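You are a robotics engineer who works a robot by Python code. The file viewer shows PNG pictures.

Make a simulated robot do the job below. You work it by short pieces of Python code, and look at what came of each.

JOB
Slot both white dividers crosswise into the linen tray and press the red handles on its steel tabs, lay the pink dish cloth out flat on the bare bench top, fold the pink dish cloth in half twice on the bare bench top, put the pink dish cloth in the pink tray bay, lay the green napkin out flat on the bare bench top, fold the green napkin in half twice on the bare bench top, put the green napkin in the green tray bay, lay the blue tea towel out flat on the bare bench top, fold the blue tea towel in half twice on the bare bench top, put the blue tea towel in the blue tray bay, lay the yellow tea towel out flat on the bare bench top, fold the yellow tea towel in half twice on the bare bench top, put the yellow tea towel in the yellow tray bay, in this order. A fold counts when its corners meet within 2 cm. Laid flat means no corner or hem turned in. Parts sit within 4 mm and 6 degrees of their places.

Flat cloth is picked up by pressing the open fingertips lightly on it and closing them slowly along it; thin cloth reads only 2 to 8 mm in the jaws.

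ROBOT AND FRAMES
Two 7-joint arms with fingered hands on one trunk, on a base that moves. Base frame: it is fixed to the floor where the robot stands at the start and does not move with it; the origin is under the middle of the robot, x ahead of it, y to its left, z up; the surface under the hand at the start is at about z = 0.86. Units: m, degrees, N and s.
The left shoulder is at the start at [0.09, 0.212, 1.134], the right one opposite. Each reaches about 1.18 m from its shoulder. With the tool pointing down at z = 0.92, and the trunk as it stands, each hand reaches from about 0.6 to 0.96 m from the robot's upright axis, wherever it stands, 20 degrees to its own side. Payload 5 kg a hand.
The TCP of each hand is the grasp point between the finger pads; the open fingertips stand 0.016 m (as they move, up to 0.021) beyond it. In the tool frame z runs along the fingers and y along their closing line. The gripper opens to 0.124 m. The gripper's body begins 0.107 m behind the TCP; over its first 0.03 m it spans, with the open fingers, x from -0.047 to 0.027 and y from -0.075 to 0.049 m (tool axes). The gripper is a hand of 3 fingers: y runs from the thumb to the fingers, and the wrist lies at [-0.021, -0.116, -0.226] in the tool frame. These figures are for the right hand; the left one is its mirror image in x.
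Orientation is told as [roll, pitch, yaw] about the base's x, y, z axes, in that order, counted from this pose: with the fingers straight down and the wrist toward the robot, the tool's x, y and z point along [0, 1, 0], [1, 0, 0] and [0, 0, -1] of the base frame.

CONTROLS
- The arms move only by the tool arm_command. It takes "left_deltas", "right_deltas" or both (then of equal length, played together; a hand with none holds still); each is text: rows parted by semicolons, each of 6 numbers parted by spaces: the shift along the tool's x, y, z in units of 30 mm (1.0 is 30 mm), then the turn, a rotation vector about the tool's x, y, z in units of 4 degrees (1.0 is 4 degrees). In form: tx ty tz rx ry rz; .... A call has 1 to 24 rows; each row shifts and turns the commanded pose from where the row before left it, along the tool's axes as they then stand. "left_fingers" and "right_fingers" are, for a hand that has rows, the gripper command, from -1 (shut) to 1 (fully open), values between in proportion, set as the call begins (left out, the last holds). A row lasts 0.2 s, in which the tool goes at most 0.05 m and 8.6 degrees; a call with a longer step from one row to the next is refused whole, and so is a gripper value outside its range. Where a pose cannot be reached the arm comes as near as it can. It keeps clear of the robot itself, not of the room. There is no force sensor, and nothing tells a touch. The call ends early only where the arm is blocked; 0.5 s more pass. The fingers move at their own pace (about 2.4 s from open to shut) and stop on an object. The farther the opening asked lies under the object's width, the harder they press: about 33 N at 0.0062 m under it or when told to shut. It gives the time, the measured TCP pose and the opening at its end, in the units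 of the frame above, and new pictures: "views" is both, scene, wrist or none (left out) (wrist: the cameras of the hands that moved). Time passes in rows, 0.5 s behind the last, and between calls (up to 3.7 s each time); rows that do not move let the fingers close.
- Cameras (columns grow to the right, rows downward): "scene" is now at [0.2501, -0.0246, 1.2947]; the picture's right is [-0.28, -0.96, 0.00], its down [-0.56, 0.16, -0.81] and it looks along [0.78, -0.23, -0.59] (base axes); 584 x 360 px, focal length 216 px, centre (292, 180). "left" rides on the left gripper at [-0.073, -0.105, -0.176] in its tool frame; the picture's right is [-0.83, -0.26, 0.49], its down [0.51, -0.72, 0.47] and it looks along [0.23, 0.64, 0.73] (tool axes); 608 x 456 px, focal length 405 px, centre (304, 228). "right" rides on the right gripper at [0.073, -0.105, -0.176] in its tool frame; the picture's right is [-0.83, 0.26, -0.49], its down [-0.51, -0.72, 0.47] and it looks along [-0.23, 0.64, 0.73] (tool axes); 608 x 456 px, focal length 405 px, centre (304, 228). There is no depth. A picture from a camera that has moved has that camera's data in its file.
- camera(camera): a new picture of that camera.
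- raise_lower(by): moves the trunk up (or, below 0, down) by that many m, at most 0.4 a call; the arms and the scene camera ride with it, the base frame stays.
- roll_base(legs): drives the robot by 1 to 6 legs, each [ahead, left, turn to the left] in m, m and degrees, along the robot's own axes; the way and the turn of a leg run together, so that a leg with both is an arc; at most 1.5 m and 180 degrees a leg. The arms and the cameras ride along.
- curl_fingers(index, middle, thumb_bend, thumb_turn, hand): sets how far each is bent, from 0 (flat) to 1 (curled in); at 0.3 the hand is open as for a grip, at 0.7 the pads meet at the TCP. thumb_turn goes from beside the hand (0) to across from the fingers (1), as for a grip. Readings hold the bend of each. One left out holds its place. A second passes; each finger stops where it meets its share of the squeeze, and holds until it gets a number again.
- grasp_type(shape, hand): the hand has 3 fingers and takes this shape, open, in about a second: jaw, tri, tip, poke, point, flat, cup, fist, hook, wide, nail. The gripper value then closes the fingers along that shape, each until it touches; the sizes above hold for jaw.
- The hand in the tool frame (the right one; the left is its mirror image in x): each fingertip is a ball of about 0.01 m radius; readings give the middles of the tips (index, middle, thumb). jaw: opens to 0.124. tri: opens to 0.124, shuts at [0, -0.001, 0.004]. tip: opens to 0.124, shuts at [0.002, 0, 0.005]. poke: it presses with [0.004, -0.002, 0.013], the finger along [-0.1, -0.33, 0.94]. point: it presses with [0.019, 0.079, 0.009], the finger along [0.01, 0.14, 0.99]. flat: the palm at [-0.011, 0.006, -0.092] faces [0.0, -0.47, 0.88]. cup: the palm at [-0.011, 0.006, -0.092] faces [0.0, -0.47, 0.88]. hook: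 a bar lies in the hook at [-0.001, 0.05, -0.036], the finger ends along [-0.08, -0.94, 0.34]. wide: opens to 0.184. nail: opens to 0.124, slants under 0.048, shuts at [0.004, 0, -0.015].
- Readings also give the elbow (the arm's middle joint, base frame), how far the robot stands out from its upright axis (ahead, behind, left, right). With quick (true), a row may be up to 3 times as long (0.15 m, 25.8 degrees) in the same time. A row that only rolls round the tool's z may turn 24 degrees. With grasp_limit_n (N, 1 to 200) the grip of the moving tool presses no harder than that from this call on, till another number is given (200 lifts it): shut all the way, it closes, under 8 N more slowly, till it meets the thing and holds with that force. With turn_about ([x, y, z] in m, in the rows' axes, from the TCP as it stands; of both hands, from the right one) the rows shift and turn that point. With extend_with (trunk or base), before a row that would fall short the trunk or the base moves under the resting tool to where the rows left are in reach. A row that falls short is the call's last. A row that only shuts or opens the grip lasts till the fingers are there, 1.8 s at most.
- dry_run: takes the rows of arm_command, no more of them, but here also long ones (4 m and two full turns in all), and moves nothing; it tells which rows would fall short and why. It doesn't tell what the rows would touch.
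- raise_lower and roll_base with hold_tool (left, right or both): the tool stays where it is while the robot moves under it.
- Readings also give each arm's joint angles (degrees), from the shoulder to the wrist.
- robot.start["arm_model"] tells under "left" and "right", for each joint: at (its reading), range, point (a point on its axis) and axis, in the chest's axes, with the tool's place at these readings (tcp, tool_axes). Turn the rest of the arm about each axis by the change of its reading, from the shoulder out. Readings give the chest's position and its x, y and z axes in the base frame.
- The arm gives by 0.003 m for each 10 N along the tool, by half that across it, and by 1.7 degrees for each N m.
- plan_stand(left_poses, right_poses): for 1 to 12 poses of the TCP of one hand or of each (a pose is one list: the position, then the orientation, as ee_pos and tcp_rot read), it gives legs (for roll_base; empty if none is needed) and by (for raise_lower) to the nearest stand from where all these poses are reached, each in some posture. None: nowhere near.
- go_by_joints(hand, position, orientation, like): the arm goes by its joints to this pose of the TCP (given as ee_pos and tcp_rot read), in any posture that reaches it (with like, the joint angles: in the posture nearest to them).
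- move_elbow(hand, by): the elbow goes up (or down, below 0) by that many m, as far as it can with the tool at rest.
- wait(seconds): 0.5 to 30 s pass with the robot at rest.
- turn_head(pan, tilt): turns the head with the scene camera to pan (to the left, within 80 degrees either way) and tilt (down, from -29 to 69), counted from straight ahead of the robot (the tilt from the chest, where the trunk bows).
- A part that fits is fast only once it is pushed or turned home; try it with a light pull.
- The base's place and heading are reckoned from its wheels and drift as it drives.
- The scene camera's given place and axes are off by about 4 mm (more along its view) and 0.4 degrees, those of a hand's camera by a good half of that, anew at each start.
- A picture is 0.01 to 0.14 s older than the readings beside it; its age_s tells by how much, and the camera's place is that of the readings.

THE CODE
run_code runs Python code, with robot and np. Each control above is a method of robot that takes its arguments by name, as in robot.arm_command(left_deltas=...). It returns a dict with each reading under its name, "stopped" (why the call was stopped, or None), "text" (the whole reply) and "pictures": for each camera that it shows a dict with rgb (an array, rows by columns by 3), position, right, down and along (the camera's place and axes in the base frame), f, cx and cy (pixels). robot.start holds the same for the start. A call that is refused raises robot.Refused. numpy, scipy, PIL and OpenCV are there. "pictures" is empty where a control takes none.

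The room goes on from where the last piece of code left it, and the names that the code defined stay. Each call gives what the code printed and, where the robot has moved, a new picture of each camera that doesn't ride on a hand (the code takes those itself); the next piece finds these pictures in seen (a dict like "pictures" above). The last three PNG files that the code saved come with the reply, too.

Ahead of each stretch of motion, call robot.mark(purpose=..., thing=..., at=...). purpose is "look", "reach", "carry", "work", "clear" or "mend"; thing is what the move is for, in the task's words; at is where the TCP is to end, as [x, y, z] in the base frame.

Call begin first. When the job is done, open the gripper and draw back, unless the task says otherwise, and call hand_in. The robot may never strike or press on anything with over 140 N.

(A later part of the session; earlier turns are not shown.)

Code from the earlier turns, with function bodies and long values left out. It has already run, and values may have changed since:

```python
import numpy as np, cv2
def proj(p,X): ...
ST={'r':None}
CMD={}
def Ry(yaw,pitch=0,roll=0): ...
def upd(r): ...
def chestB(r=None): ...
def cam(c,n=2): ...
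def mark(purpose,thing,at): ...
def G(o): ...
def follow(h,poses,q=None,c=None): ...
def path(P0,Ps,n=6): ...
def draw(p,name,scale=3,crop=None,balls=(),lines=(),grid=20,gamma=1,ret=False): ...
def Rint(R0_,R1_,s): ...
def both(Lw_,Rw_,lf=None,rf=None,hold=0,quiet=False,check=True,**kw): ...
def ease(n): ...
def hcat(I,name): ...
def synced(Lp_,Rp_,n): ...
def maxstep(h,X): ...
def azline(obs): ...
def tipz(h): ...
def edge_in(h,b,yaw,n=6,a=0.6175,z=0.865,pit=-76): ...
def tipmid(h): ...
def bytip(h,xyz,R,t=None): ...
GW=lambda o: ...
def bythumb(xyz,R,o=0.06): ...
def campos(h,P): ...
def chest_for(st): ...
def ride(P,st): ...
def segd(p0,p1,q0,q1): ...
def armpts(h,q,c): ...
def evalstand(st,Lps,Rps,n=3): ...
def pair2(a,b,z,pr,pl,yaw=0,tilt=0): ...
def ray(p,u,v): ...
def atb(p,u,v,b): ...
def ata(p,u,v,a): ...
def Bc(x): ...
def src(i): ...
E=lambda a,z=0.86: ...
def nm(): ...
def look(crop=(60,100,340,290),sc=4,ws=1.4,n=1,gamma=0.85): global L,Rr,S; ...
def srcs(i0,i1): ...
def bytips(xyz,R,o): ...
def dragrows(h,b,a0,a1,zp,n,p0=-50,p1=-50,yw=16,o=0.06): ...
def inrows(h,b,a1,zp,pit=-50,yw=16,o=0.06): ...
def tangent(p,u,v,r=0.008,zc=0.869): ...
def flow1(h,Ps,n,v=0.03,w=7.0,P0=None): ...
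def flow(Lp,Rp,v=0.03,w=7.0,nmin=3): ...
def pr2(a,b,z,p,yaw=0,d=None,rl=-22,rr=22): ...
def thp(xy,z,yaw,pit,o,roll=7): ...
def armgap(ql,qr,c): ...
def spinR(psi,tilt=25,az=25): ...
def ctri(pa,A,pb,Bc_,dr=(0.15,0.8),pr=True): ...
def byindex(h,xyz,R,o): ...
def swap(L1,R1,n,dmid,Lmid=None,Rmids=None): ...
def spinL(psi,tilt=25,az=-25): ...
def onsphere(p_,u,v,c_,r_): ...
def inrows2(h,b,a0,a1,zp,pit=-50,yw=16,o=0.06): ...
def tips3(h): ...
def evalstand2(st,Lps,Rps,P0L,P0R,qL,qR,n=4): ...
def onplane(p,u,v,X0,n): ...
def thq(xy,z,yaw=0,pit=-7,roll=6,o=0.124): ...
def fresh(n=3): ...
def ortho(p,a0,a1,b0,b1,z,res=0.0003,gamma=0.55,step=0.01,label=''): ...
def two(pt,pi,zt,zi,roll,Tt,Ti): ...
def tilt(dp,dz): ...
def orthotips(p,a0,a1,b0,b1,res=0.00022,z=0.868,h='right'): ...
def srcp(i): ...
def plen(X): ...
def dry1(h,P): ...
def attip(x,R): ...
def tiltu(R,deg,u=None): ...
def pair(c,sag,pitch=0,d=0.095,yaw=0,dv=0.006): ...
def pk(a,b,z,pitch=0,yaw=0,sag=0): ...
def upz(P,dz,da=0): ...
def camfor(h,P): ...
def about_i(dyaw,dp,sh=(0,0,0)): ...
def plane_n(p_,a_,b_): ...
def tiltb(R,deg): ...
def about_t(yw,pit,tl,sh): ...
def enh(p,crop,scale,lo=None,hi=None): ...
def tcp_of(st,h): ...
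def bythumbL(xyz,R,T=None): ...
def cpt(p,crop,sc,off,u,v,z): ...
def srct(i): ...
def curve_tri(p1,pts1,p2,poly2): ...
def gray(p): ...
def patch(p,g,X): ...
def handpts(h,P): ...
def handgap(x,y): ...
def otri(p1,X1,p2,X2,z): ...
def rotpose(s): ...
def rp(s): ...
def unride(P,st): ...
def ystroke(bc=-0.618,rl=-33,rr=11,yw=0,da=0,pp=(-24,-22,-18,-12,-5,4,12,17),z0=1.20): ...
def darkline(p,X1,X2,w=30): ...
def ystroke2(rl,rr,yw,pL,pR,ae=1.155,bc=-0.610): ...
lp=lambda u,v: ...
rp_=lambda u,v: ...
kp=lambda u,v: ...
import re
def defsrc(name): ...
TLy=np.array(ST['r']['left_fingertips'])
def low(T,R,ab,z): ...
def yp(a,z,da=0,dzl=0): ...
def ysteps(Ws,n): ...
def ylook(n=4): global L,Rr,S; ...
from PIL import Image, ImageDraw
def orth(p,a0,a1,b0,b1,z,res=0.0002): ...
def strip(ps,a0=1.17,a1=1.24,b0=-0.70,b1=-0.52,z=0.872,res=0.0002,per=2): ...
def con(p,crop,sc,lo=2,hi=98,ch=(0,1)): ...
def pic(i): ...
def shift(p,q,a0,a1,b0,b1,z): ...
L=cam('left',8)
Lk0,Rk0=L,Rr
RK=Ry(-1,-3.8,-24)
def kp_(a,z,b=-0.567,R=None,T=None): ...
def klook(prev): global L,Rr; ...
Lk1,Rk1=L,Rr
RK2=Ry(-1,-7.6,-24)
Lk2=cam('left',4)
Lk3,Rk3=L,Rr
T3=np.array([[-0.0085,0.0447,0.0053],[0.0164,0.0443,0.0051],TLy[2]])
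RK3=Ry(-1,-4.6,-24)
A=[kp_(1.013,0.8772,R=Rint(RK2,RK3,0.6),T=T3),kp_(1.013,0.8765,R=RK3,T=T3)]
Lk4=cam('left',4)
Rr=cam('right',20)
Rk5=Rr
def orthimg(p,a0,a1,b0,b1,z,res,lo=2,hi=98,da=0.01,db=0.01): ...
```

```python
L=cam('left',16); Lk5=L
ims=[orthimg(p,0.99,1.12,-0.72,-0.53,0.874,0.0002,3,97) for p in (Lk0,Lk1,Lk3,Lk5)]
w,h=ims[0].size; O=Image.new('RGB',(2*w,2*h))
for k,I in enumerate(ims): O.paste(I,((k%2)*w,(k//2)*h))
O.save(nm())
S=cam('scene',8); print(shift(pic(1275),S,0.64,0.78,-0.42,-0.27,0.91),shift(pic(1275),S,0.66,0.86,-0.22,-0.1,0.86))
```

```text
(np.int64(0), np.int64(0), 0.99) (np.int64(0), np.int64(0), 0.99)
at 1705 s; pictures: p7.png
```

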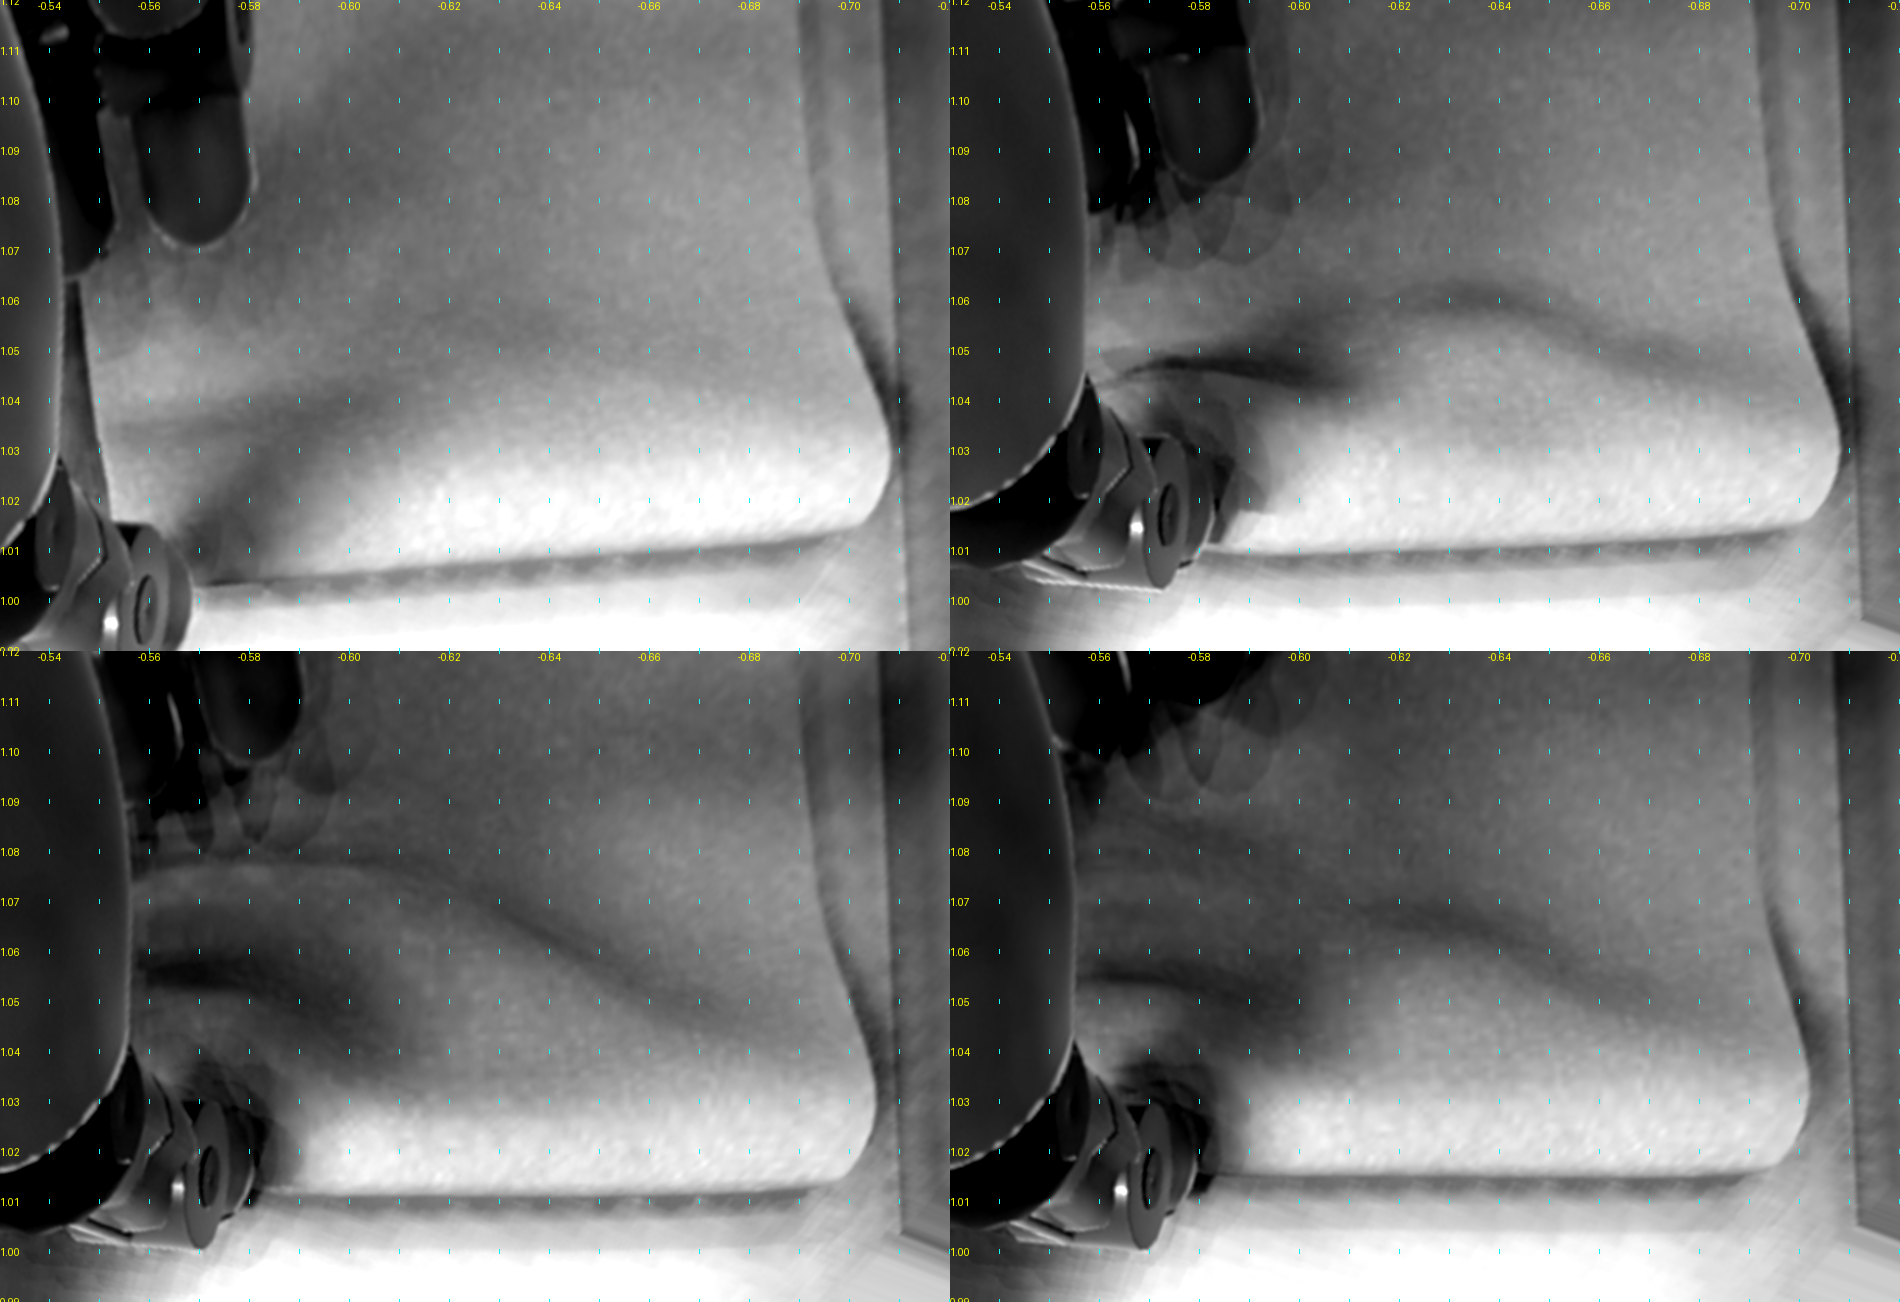

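```python
print(defsrc('armgap')); print(defsrc('fk')[:900])
def segd(p,a,b):
    t=np.clip((p-a)@(b-a)/((b-a)@(b-a)),0,1); return float(np.linalg.norm(p-a-t*(b-a)))
T4=np.array([[-0.0087,0.0565,0.0052],[0.0159,0.0572,0.0054],TLy[2]])
TR2=np.array([[0.008,0.020,0.005],[-0.016,0.020,0.005],[0,-0.021,0.004]])
def rtip(xyz,R): return (np.array(xyz,float)-R@TR2[1],R)
for rlL,ptL,rlR,ptR in ((-34,-16,30,10),(-34,-16,36,10),(-30,-16,36,12),(-36,-20,30,8)):
    RLk=Ry(-1,ptL,rlL); PL=kp_(1.018,0.876,R=RLk,T=T4); RRk=Ry(-4,ptR,rlR); PR=rtip((1.186,-0.551,0.8795),RRk)
    FL=follow('left',path(CMD['left'],[PL],5)); FR=follow('right',path(CMD['right'],[PR],8))
    el=FR[-1][2]; wr=handpts('right',PR)[3]; cl=campos('left',PL)
    print(rlL,ptL,rlR,ptR,'err',round(max(x[1] for x in FL),4),round(max(x[1] for x in FR),4),np.round(FL[-1][0]).astype(int).tolist(),np.round(FR[-1][0]).astype(int).tolist())
    print('   armgap',round(armgap(FL[-1][0],FR[-1][0],chestB()),3),'handgap',round(handgap(PL,PR),3),'camL-forearmR',round(segd(cl,el,wr),3),'elbow',np.round(el,3),'wristR',np.round(wr,3),'camR',np.round(campos('right',PR),3),'L tips',np.round(PL[0]+T4@RLk.T,3).tolist(),'knuckleL',np.round(PL[0]+RLk@[0,0.055,-0.08],3),'thumbbaseR',np.round(PR[0]+RRk@[0,-0.05,-0.08],3))
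    c=camfor('right',PR); print('   K in R cam',[np.round(proj(c,np.array(x)),0).tolist() for x in ((1.212,-0.532,0.879),(1.233,-0.533,0.872))])
```

```text
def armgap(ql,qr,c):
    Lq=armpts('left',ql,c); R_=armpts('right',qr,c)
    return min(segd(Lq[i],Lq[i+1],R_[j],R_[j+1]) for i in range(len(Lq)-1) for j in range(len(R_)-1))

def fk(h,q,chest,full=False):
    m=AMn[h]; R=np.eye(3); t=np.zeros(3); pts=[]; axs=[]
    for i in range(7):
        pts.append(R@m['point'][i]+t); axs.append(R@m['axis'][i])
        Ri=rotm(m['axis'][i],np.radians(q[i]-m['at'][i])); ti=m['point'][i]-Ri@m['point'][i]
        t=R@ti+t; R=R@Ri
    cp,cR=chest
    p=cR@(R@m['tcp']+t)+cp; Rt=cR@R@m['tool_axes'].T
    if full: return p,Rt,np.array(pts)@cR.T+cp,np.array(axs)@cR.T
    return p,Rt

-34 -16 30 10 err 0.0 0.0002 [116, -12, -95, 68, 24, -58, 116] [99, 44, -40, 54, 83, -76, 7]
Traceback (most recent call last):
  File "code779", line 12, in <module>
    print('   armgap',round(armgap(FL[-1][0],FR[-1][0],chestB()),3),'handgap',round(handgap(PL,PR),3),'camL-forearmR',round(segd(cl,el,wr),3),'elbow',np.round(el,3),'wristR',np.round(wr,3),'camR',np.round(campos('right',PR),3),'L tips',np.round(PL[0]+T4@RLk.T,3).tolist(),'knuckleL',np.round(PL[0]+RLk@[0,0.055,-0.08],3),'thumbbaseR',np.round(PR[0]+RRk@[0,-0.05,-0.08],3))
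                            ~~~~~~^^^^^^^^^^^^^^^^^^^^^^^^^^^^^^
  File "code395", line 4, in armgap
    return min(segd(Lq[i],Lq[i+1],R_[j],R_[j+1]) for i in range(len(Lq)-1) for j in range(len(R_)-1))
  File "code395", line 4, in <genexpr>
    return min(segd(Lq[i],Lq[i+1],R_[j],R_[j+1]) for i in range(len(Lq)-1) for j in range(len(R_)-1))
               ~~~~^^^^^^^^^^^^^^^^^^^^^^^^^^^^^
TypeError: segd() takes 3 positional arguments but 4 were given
at 1705 s; pictures: none, as the robot has not moved
```

```python
ptseg=segd
s_=srct(395); m=re.search(r'^def segd\(.*?(?=^\S)',s_+'\nX',re.S|re.M)
src_=m.group(0) if m else defsrc('segd'); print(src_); exec(src_)
for rlL,ptL,rlR,ptR in ((-34,-16,30,10),(-34,-16,36,10),(-30,-16,36,12),(-36,-20,30,8)):
    RLk=Ry(-1,ptL,rlL); PL=kp_(1.018,0.876,R=RLk,T=T4); RRk=Ry(-4,ptR,rlR); PR=rtip((1.186,-0.551,0.8795),RRk)
    FL=follow('left',path(CMD['left'],[PL],5)); FR=follow('right',path(CMD['right'],[PR],8))
    el=FR[-1][2]; wr=handpts('right',PR)[3]; cl=campos('left',PL)
    print(rlL,ptL,rlR,ptR,'err',round(max(x[1] for x in FL),4),round(max(x[1] for x in FR),4),np.round(FL[-1][0]).astype(int).tolist(),np.round(FR[-1][0]).astype(int).tolist())
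    print('   armgap',round(armgap(FL[-1][0],FR[-1][0],chestB()),3),'handgap',round(handgap(PL,PR),3),'camL-forearmR',round(ptseg(cl,el,wr),3),'elbow',np.round(el,3),'wristR',np.round(wr,3),'camR',np.round(campos('right',PR),3),'L tips',np.round(PL[0]+T4@RLk.T,3).tolist(),'knuckleL',np.round(PL[0]+RLk@[0,0.055,-0.08],3),'thumbbaseR',np.round(PR[0]+RRk@[0,-0.05,-0.08],3))
    c=camfor('right',PR); print('   K in R cam',[np.round(proj(c,np.array(x)),0).tolist() for x in ((1.212,-0.532,0.879),(1.233,-0.533,0.872))])
```

```text
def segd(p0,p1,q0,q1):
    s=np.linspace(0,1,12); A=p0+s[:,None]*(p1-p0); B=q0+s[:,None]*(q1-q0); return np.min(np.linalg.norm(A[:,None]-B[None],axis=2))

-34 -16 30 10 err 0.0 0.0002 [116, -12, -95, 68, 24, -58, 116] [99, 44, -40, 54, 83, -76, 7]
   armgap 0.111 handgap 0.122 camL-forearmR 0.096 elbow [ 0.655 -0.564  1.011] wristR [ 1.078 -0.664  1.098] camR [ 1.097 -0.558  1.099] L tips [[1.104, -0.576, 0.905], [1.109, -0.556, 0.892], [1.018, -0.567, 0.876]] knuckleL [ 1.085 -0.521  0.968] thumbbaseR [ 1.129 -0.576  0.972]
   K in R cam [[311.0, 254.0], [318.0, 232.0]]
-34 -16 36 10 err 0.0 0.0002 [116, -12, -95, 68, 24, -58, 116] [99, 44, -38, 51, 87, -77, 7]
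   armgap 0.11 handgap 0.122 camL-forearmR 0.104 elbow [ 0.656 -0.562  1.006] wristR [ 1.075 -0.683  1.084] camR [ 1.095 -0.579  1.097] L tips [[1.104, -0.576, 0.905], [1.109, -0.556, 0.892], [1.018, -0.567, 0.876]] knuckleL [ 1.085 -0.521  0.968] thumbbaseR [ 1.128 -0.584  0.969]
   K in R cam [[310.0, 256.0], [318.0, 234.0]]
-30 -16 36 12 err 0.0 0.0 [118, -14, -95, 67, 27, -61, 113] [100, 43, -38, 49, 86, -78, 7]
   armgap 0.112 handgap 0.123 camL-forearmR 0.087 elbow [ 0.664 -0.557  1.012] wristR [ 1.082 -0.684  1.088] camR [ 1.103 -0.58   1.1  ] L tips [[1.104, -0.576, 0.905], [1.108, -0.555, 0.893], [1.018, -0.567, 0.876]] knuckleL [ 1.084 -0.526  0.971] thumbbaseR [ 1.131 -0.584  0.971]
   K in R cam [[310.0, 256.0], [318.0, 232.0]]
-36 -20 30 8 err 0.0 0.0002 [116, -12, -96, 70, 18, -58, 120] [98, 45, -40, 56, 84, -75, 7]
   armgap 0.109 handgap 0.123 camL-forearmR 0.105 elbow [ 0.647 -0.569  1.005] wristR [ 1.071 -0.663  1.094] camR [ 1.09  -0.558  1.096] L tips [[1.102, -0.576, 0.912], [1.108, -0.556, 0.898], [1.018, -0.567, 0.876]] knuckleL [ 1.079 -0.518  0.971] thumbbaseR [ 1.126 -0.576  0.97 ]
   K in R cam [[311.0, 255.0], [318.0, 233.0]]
at 1705 s; pictures: none, as the robot has not moved
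```

```python
RLk=Ry(-1,-20,-36); RRk=Ry(-4,9,34)
n=10
zs=[0.8800,0.8815,0.8820,0.8820,0.8820,0.8818,0.8805,0.8785,0.8765,0.876]
fs=[0.14,0.32,0.52,0.72,0.9,1,1,1,1,1]
A=[kp_(1.013+0.005*min(1,f*1.1),z,R=Rint(RK3,RLk,f),T=T4) for z,f in zip(zs,fs)]
_,B=synced(None,[rtip((1.190,-0.615,0.945),Ry(-4,8,22)),rtip((1.188,-0.558,0.915),RRk),rtip((1.187,-0.551,0.890),RRk)],n)
print([np.round(P[0]+P[1]@TR2[1],3).tolist() for P in B],maxstep('right',B),maxstep('left',A))
print('gap',[round(handgap(x,y),3) for x,y in zip(A,B)])
mark('mend','yellow tea towel',B[-1][0])
r=both(A,B,rf=G(0.02),quiet=True)
if r is not None:
    for h in ('left','right'): print(h,np.round(tipz(h),4).tolist(),ST['r'][h+'_fingertips'])
    L=cam('left',8); Rr=cam('right',8); Lk6,Rk6=L,Rr
    hcat([draw(L,None,scale=1.6,grid=40,gamma=0.7,ret=True),draw(Rr,None,scale=1.6,grid=40,gamma=0.7,ret=True)],nm())
```

```text
[[1.18, -0.669, 0.95], [1.184, -0.656, 0.95], [1.187, -0.64, 0.949], [1.189, -0.622, 0.946], [1.19, -0.602, 0.942], [1.19, -0.582, 0.935], [1.189, -0.566, 0.925], [1.188, -0.557, 0.912], [1.187, -0.553, 0.9], [1.187, -0.551, 0.89]] (np.float64(0.02), np.float64(3.7)) (np.float64(0.005), np.float64(3.9))
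gap [0.161, 0.156, 0.15, 0.145, 0.139, 0.135, 0.131, 0.128, 0.126, 0.125]
left [[1.1024, -0.5768, 0.9136], [1.1086, -0.5579, 0.9009], [1.019, -0.5666, 0.8792]] [[-0.0089, 0.0574, 0.005], [0.0146, 0.0585, 0.005], [0.0001, -0.0329, 0.003]]
right [[1.1874, -0.5269, 0.9025], [1.1826, -0.546, 0.8892], [1.147, -0.5318, 0.9059]] [[0.0076, 0.0205, 0.0044], [-0.0161, 0.0192, 0.0049], [-0.0004, -0.0195, 0.0027]]
at 1707 s; pictures: scene, p8.png
```

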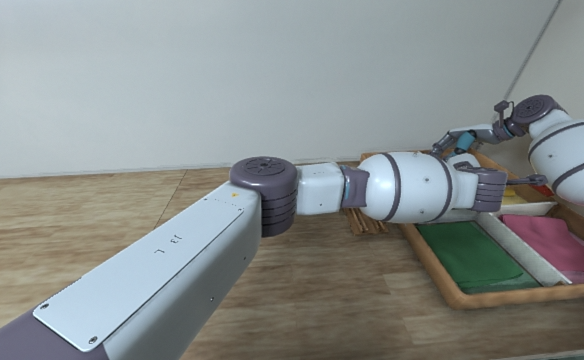

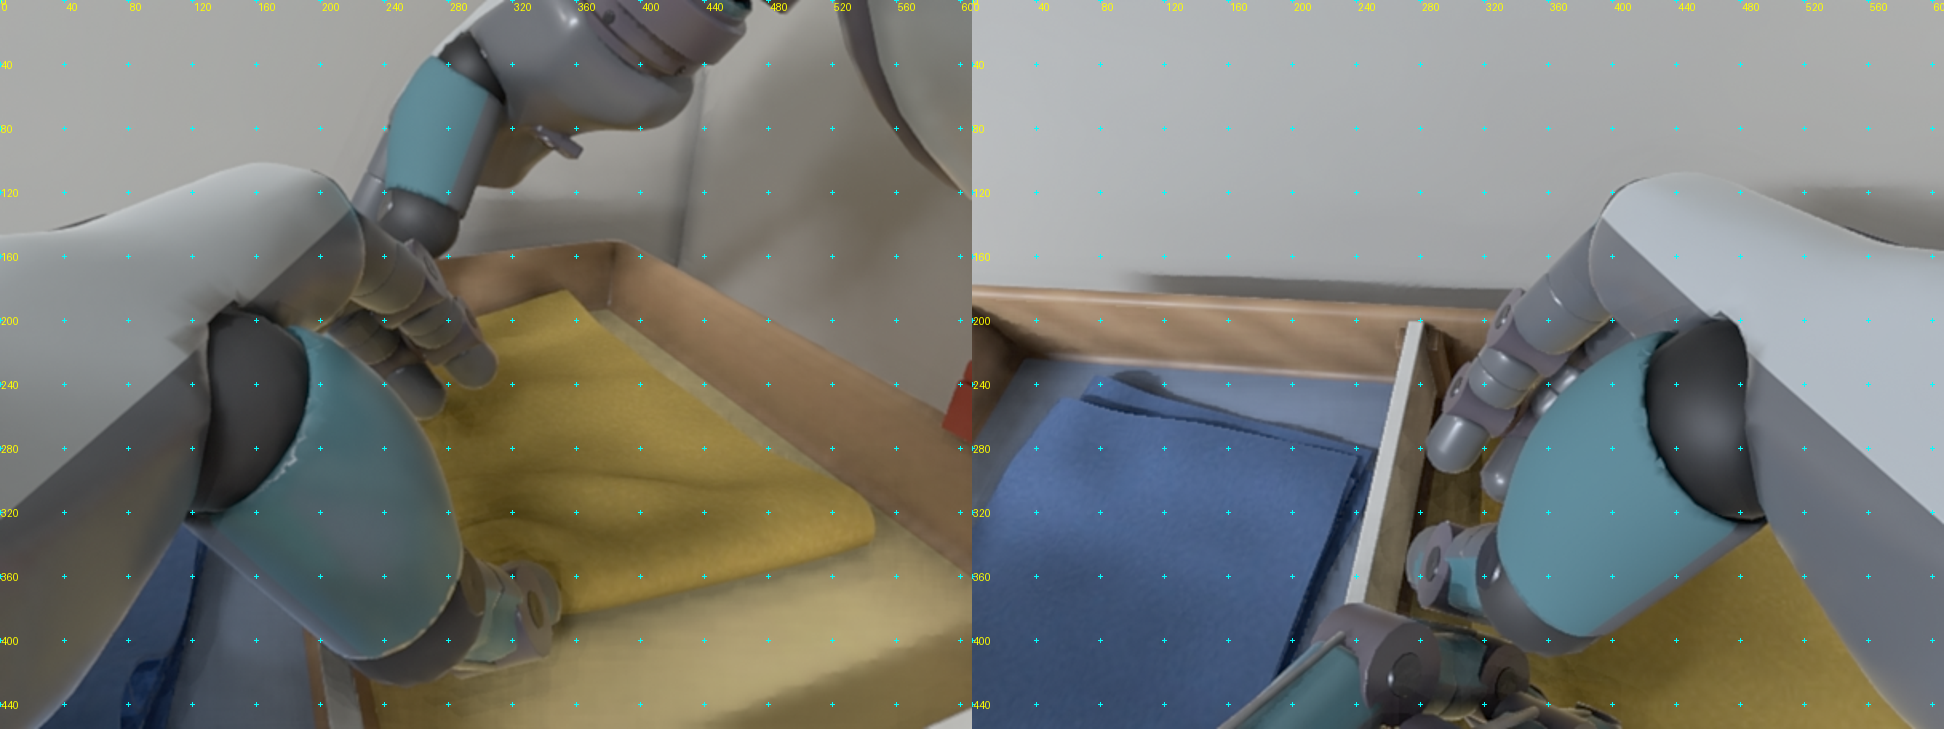

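```python
Lk6=cam('left',10); Rk6=cam('right',10)
B=[rtip(x,RRk) for x in ((1.187,-0.5525,0.8835),(1.1875,-0.5535,0.8797),(1.190,-0.5533,0.8795),(1.194,-0.553,0.8795),(1.198,-0.5527,0.8795),(1.2005,-0.5525,0.8795))]
mark('mend','yellow tea towel',B[-1][0])
r=both(None,B,quiet=True)
for h in ('left','right'): print(h,np.round(tipz(h),4).tolist(),ST['r'][h+'_fingertips'])
L=cam('left',10); Rr=cam('right',10); Lk7,Rk7=L,Rr
hcat([draw(p,None,scale=3.2,crop=(260,160,560,400),gamma=0.7,grid=20,ret=True) for p in (Lk6,Lk7)],nm())
hcat([draw(p,None,scale=8,crop=(250,230,360,340),gamma=0.5,grid=10,ret=True) for p in (Rk6,Rk7)],nm())
```

```text
left [[1.1022, -0.5767, 0.9135], [1.1083, -0.5577, 0.901], [1.0191, -0.5666, 0.8793]] [[-0.0089, 0.0574, 0.005], [0.0146, 0.0585, 0.005], [-0.0001, -0.0325, 0.003]]
right [[1.2008, -0.5313, 0.8917], [1.1932, -0.549, 0.8805], [1.1589, -0.5342, 0.8947]] [[0.0076, 0.0205, 0.0044], [-0.0143, 0.0161, 0.0043], [0.0005, -0.021, 0.004]]
at 1709 s; pictures: scene, p9.png, p10.png
```

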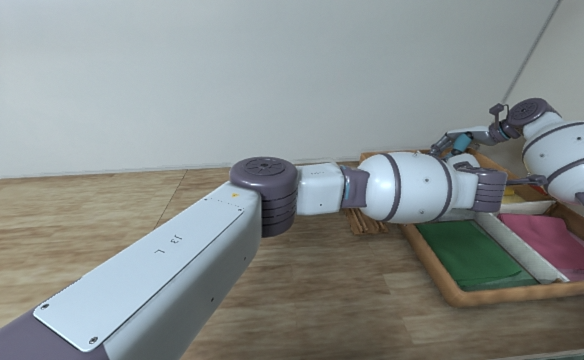

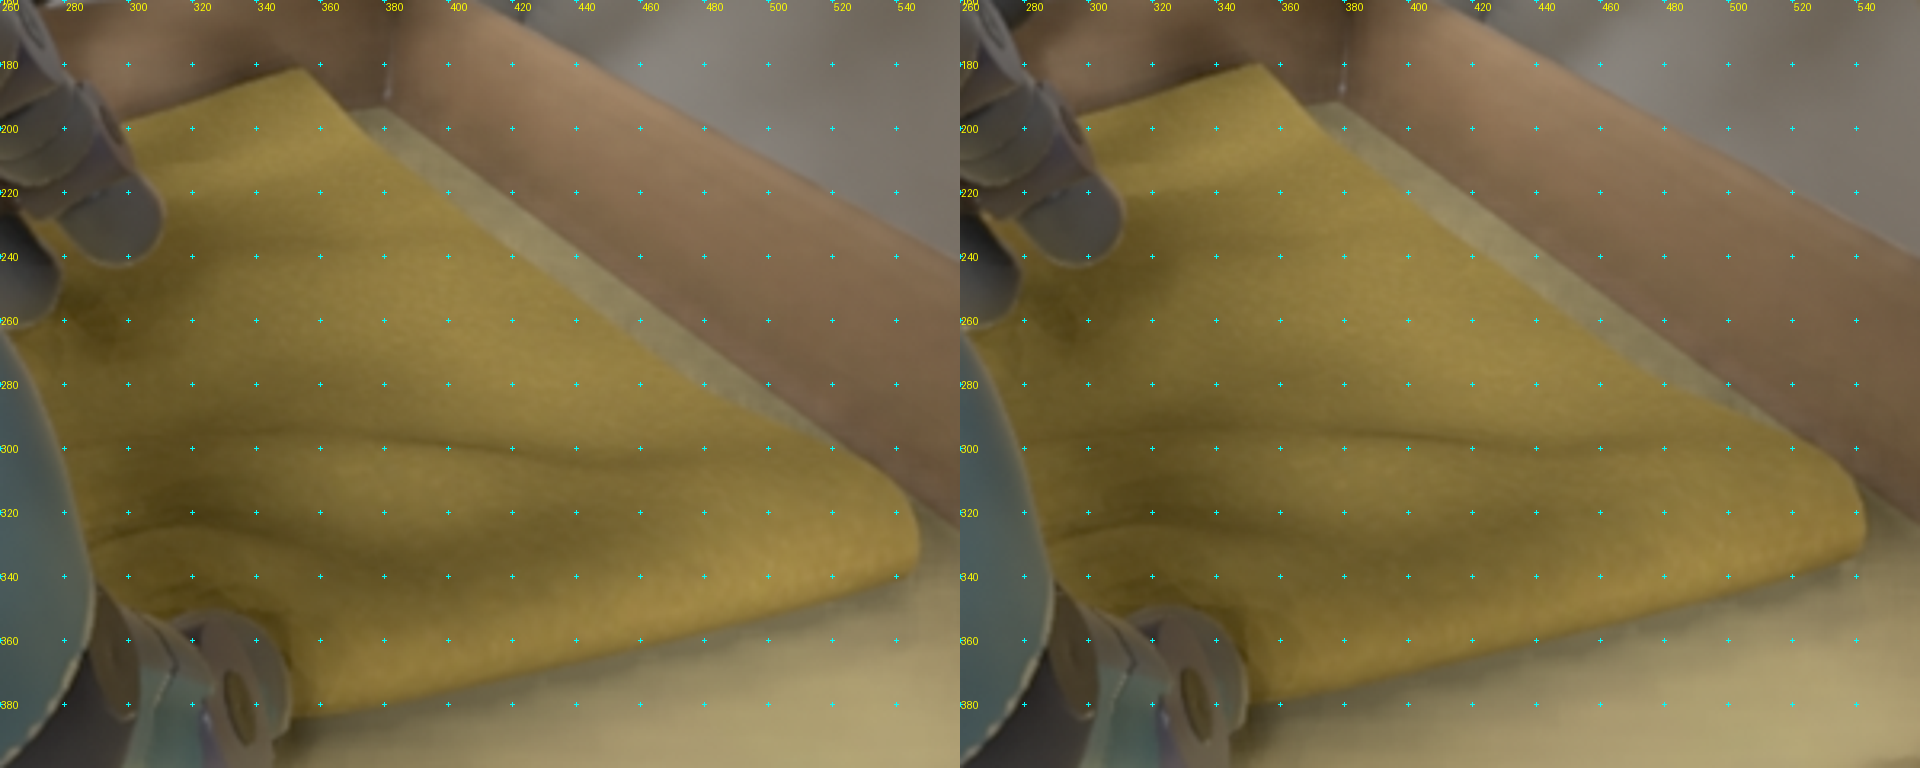

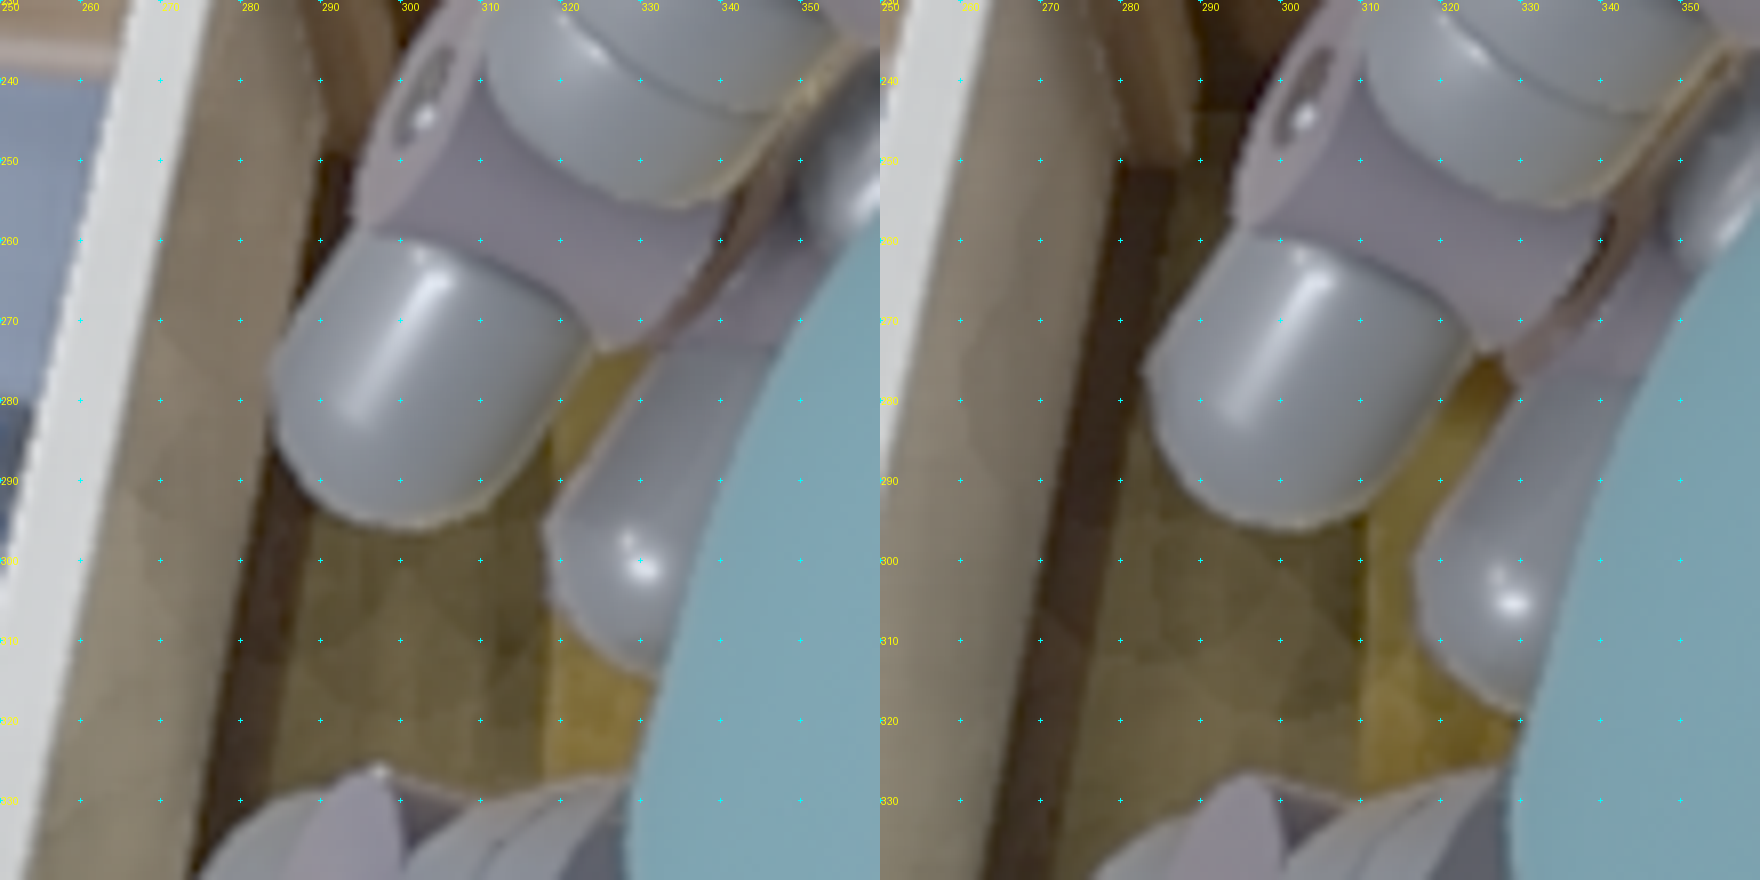

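```python
Re=(np.array([1.160,-0.668,0.962]),Ry(-4,6,10))
_,B=synced(None,[rtip((1.199,-0.553,0.895),RRk),rtip((1.192,-0.585,0.935),Ry(-4,8,27)),Re],9)
mark('clear','yellow tea towel',Re[0])
r=both(None,B,quiet=True)
L=cam('left',8); Rr=cam('right',16); S=cam('scene',6); Lk8,Rk8=L,Rr
print('tray',shift(pic(1275),S,0.64,0.78,-0.42,-0.27,0.91),'bench',shift(pic(1275),S,0.66,0.86,-0.22,-0.1,0.86))
hcat([orthimg(p,1.09,1.245,-0.70,-0.51,0.875,0.0002,10,99) for p in (Rk0,Rk8)],nm())
hcat([draw(L,None,scale=3.2,crop=(260,160,560,400),gamma=0.7,grid=20,ret=True),draw(Rr,None,scale=3,crop=(40,160,340,416),gamma=0.7,grid=20,ret=True)],nm())
```

```text
tray (np.int64(5), np.int64(-1), 0.91) bench (np.int64(0), np.int64(0), 0.99)
at 1712 s; pictures: scene, p11.png, p12.png
```

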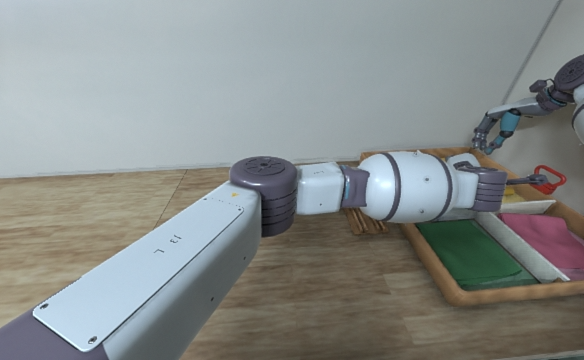

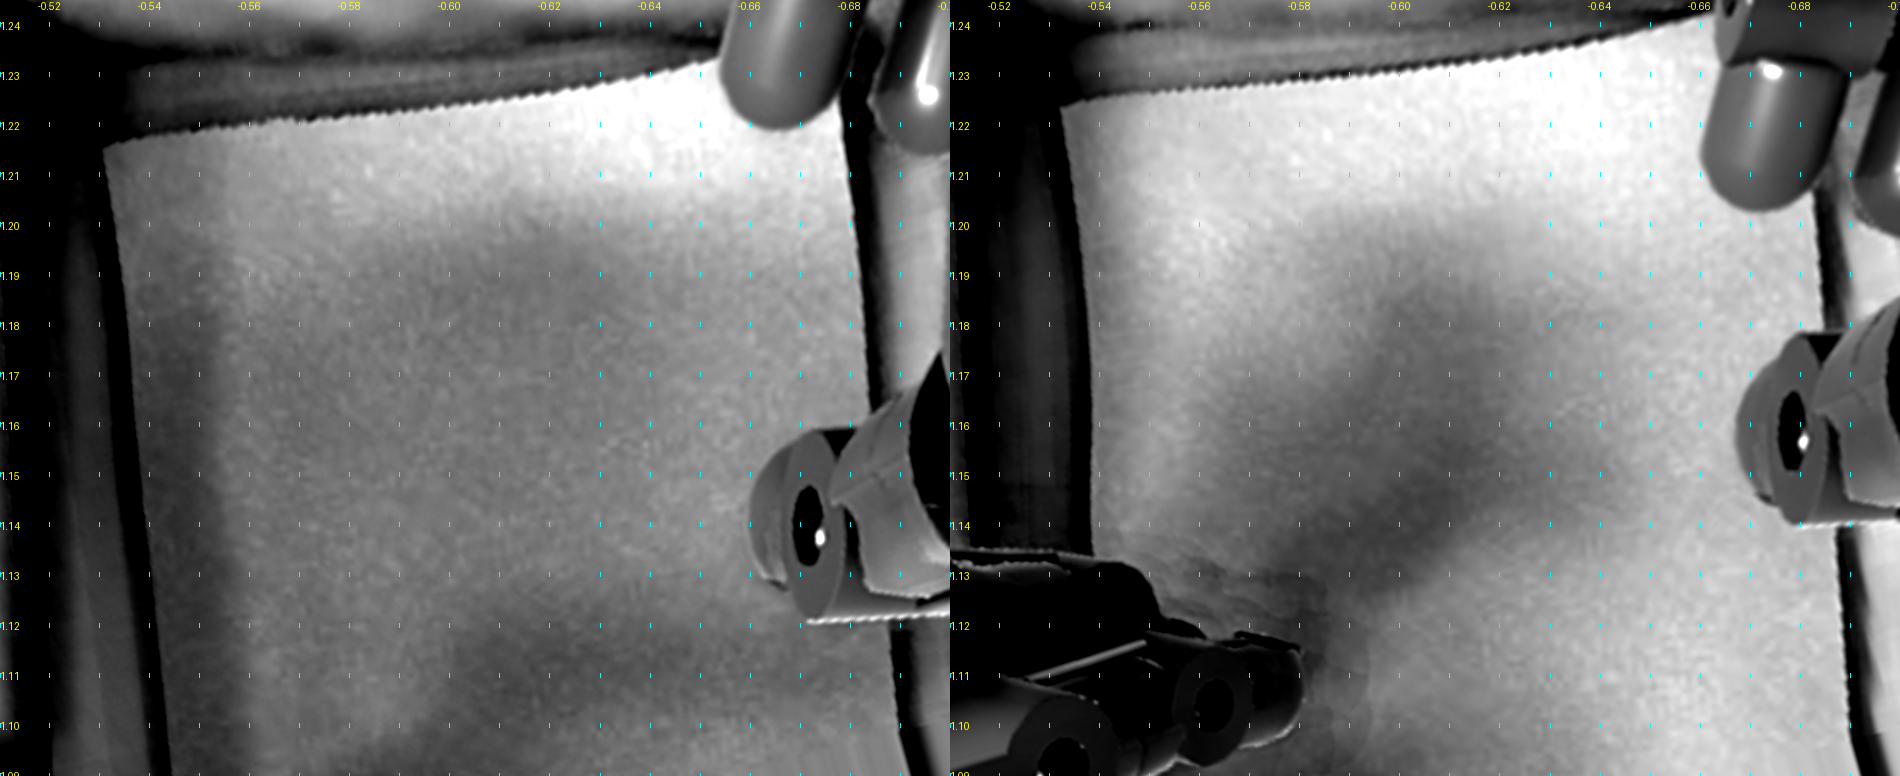

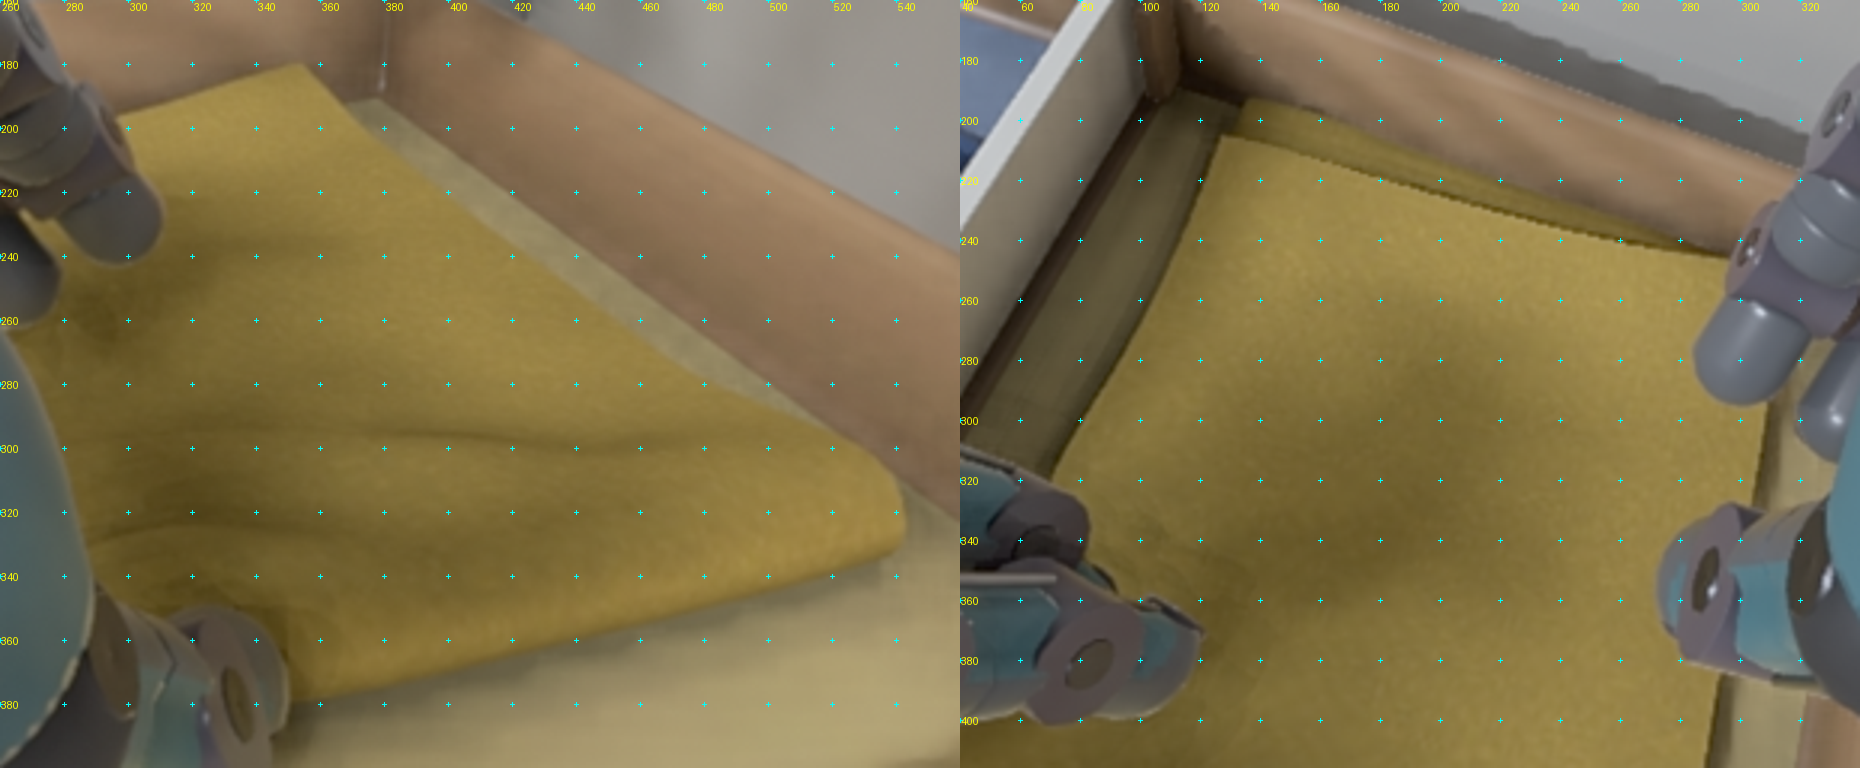

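```python
A=[kp_(1.018-0.014*s,0.876+0.001*min(1,3*s),R=RLk,T=T4) for s in ease(6)]
mark('mend','yellow tea towel',A[-1][0])
r=both(A,None,quiet=True); print(np.round(tipz('left'),4).tolist())
L=cam('left',8); Rr=cam('right',16); S=cam('scene',6); Lk9,Rk9=L,Rr
print('tray',shift(pic(1275),S,0.64,0.78,-0.42,-0.27,0.91),'bench',shift(pic(1275),S,0.66,0.86,-0.22,-0.1,0.86))
hcat([orthimg(p,1.09,1.25,-0.70,-0.51,0.875,0.0002,10,99) for p in (Rk8,Rk9)],nm())
hcat([draw(L,None,scale=3.2,crop=(260,160,560,400),gamma=0.7,grid=20,ret=True),draw(Rr,None,scale=3,crop=(40,160,340,416),gamma=0.7,grid=20,ret=True)],nm())
```

```text
[[1.0888, -0.5759, 0.9142], [1.095, -0.557, 0.9017], [1.0055, -0.565, 0.8794]]
tray (np.int64(5), np.int64(-1), 0.9) bench (np.int64(0), np.int64(0), 0.99)
at 1714 s; pictures: scene, p13.png, p14.png
```

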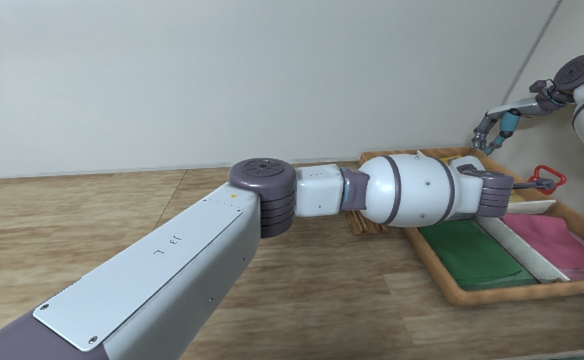

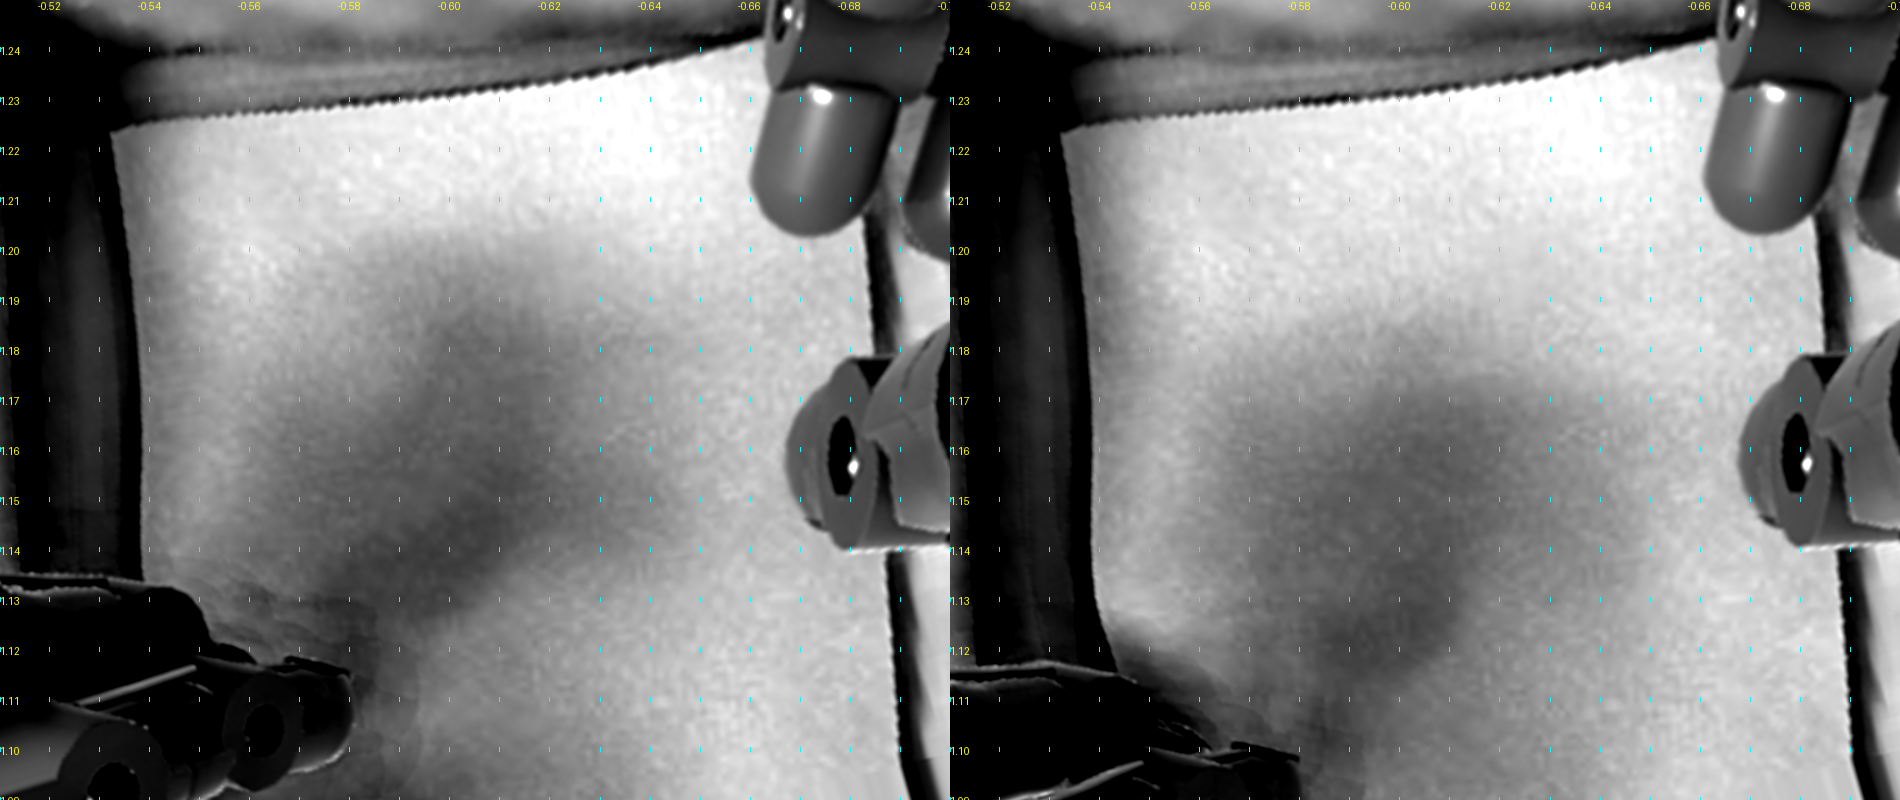

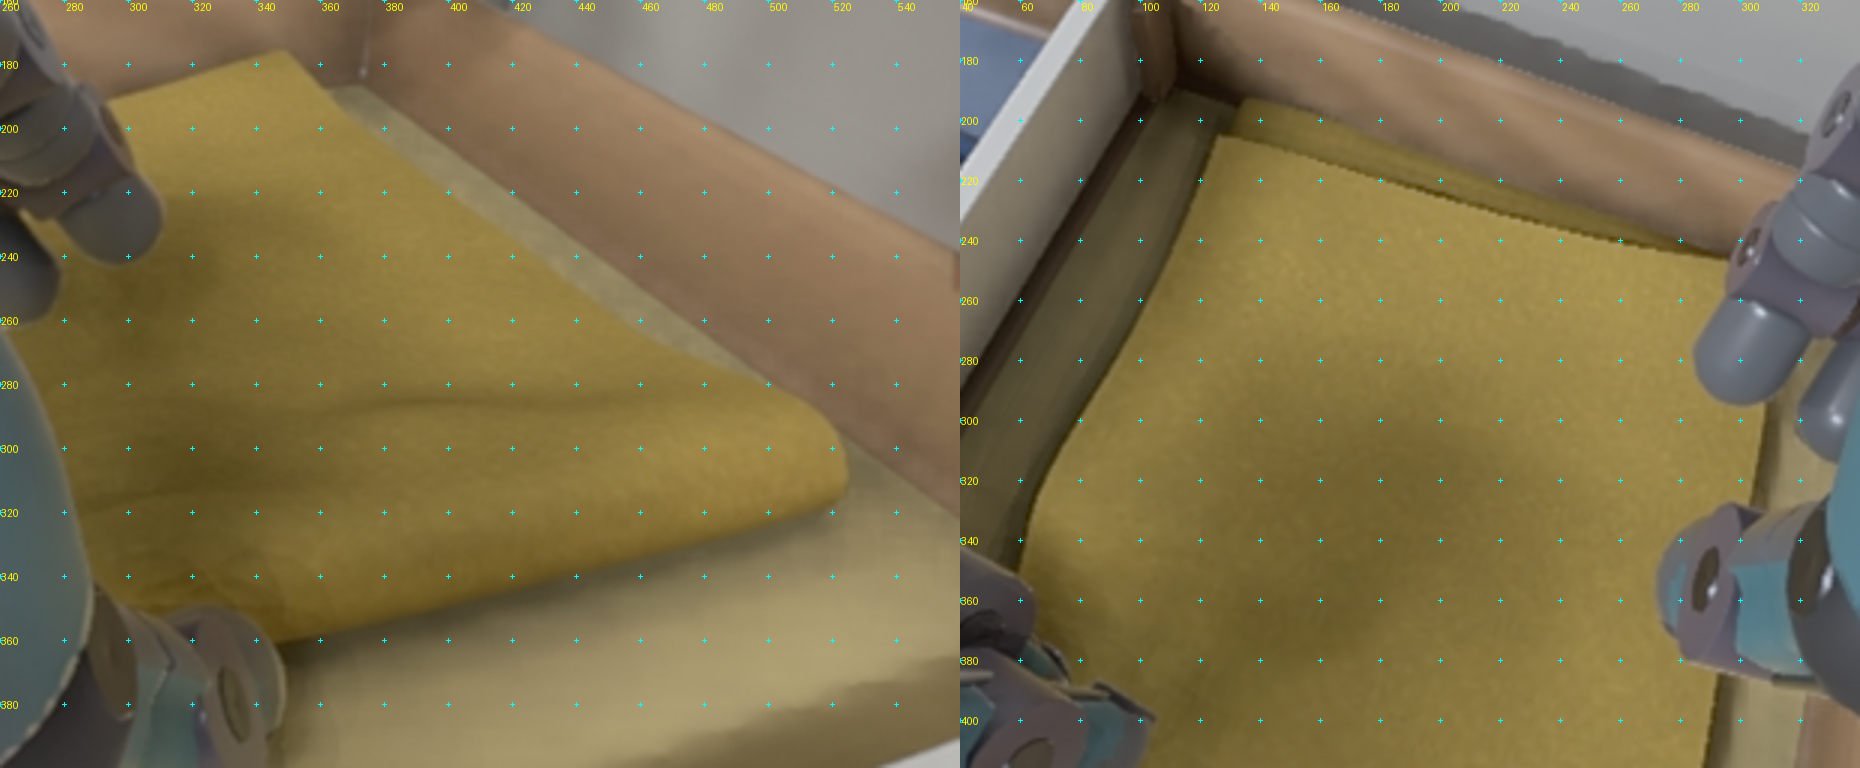

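```python
L=cam('left',16); Lk9=L
ims=[orthimg(p,0.99,1.16,-0.73,-0.53,0.874,0.00021,3,97) for p in (Lk8,Lk9)]
hcat(ims,nm())
hcat([con(L,(280,320,400,430),8,2,98)],nm())
print(ST['r']['left_fingertips'],ST['r']['left_bend'])
```

```text
[[-0.0089, 0.0574, 0.005], [0.0146, 0.0585, 0.005], [0.0009, -0.033, 0.0029]] [0.39, 0.39, 0.54, 1.0]
at 1714 s; pictures: p15.png, p16.png
```

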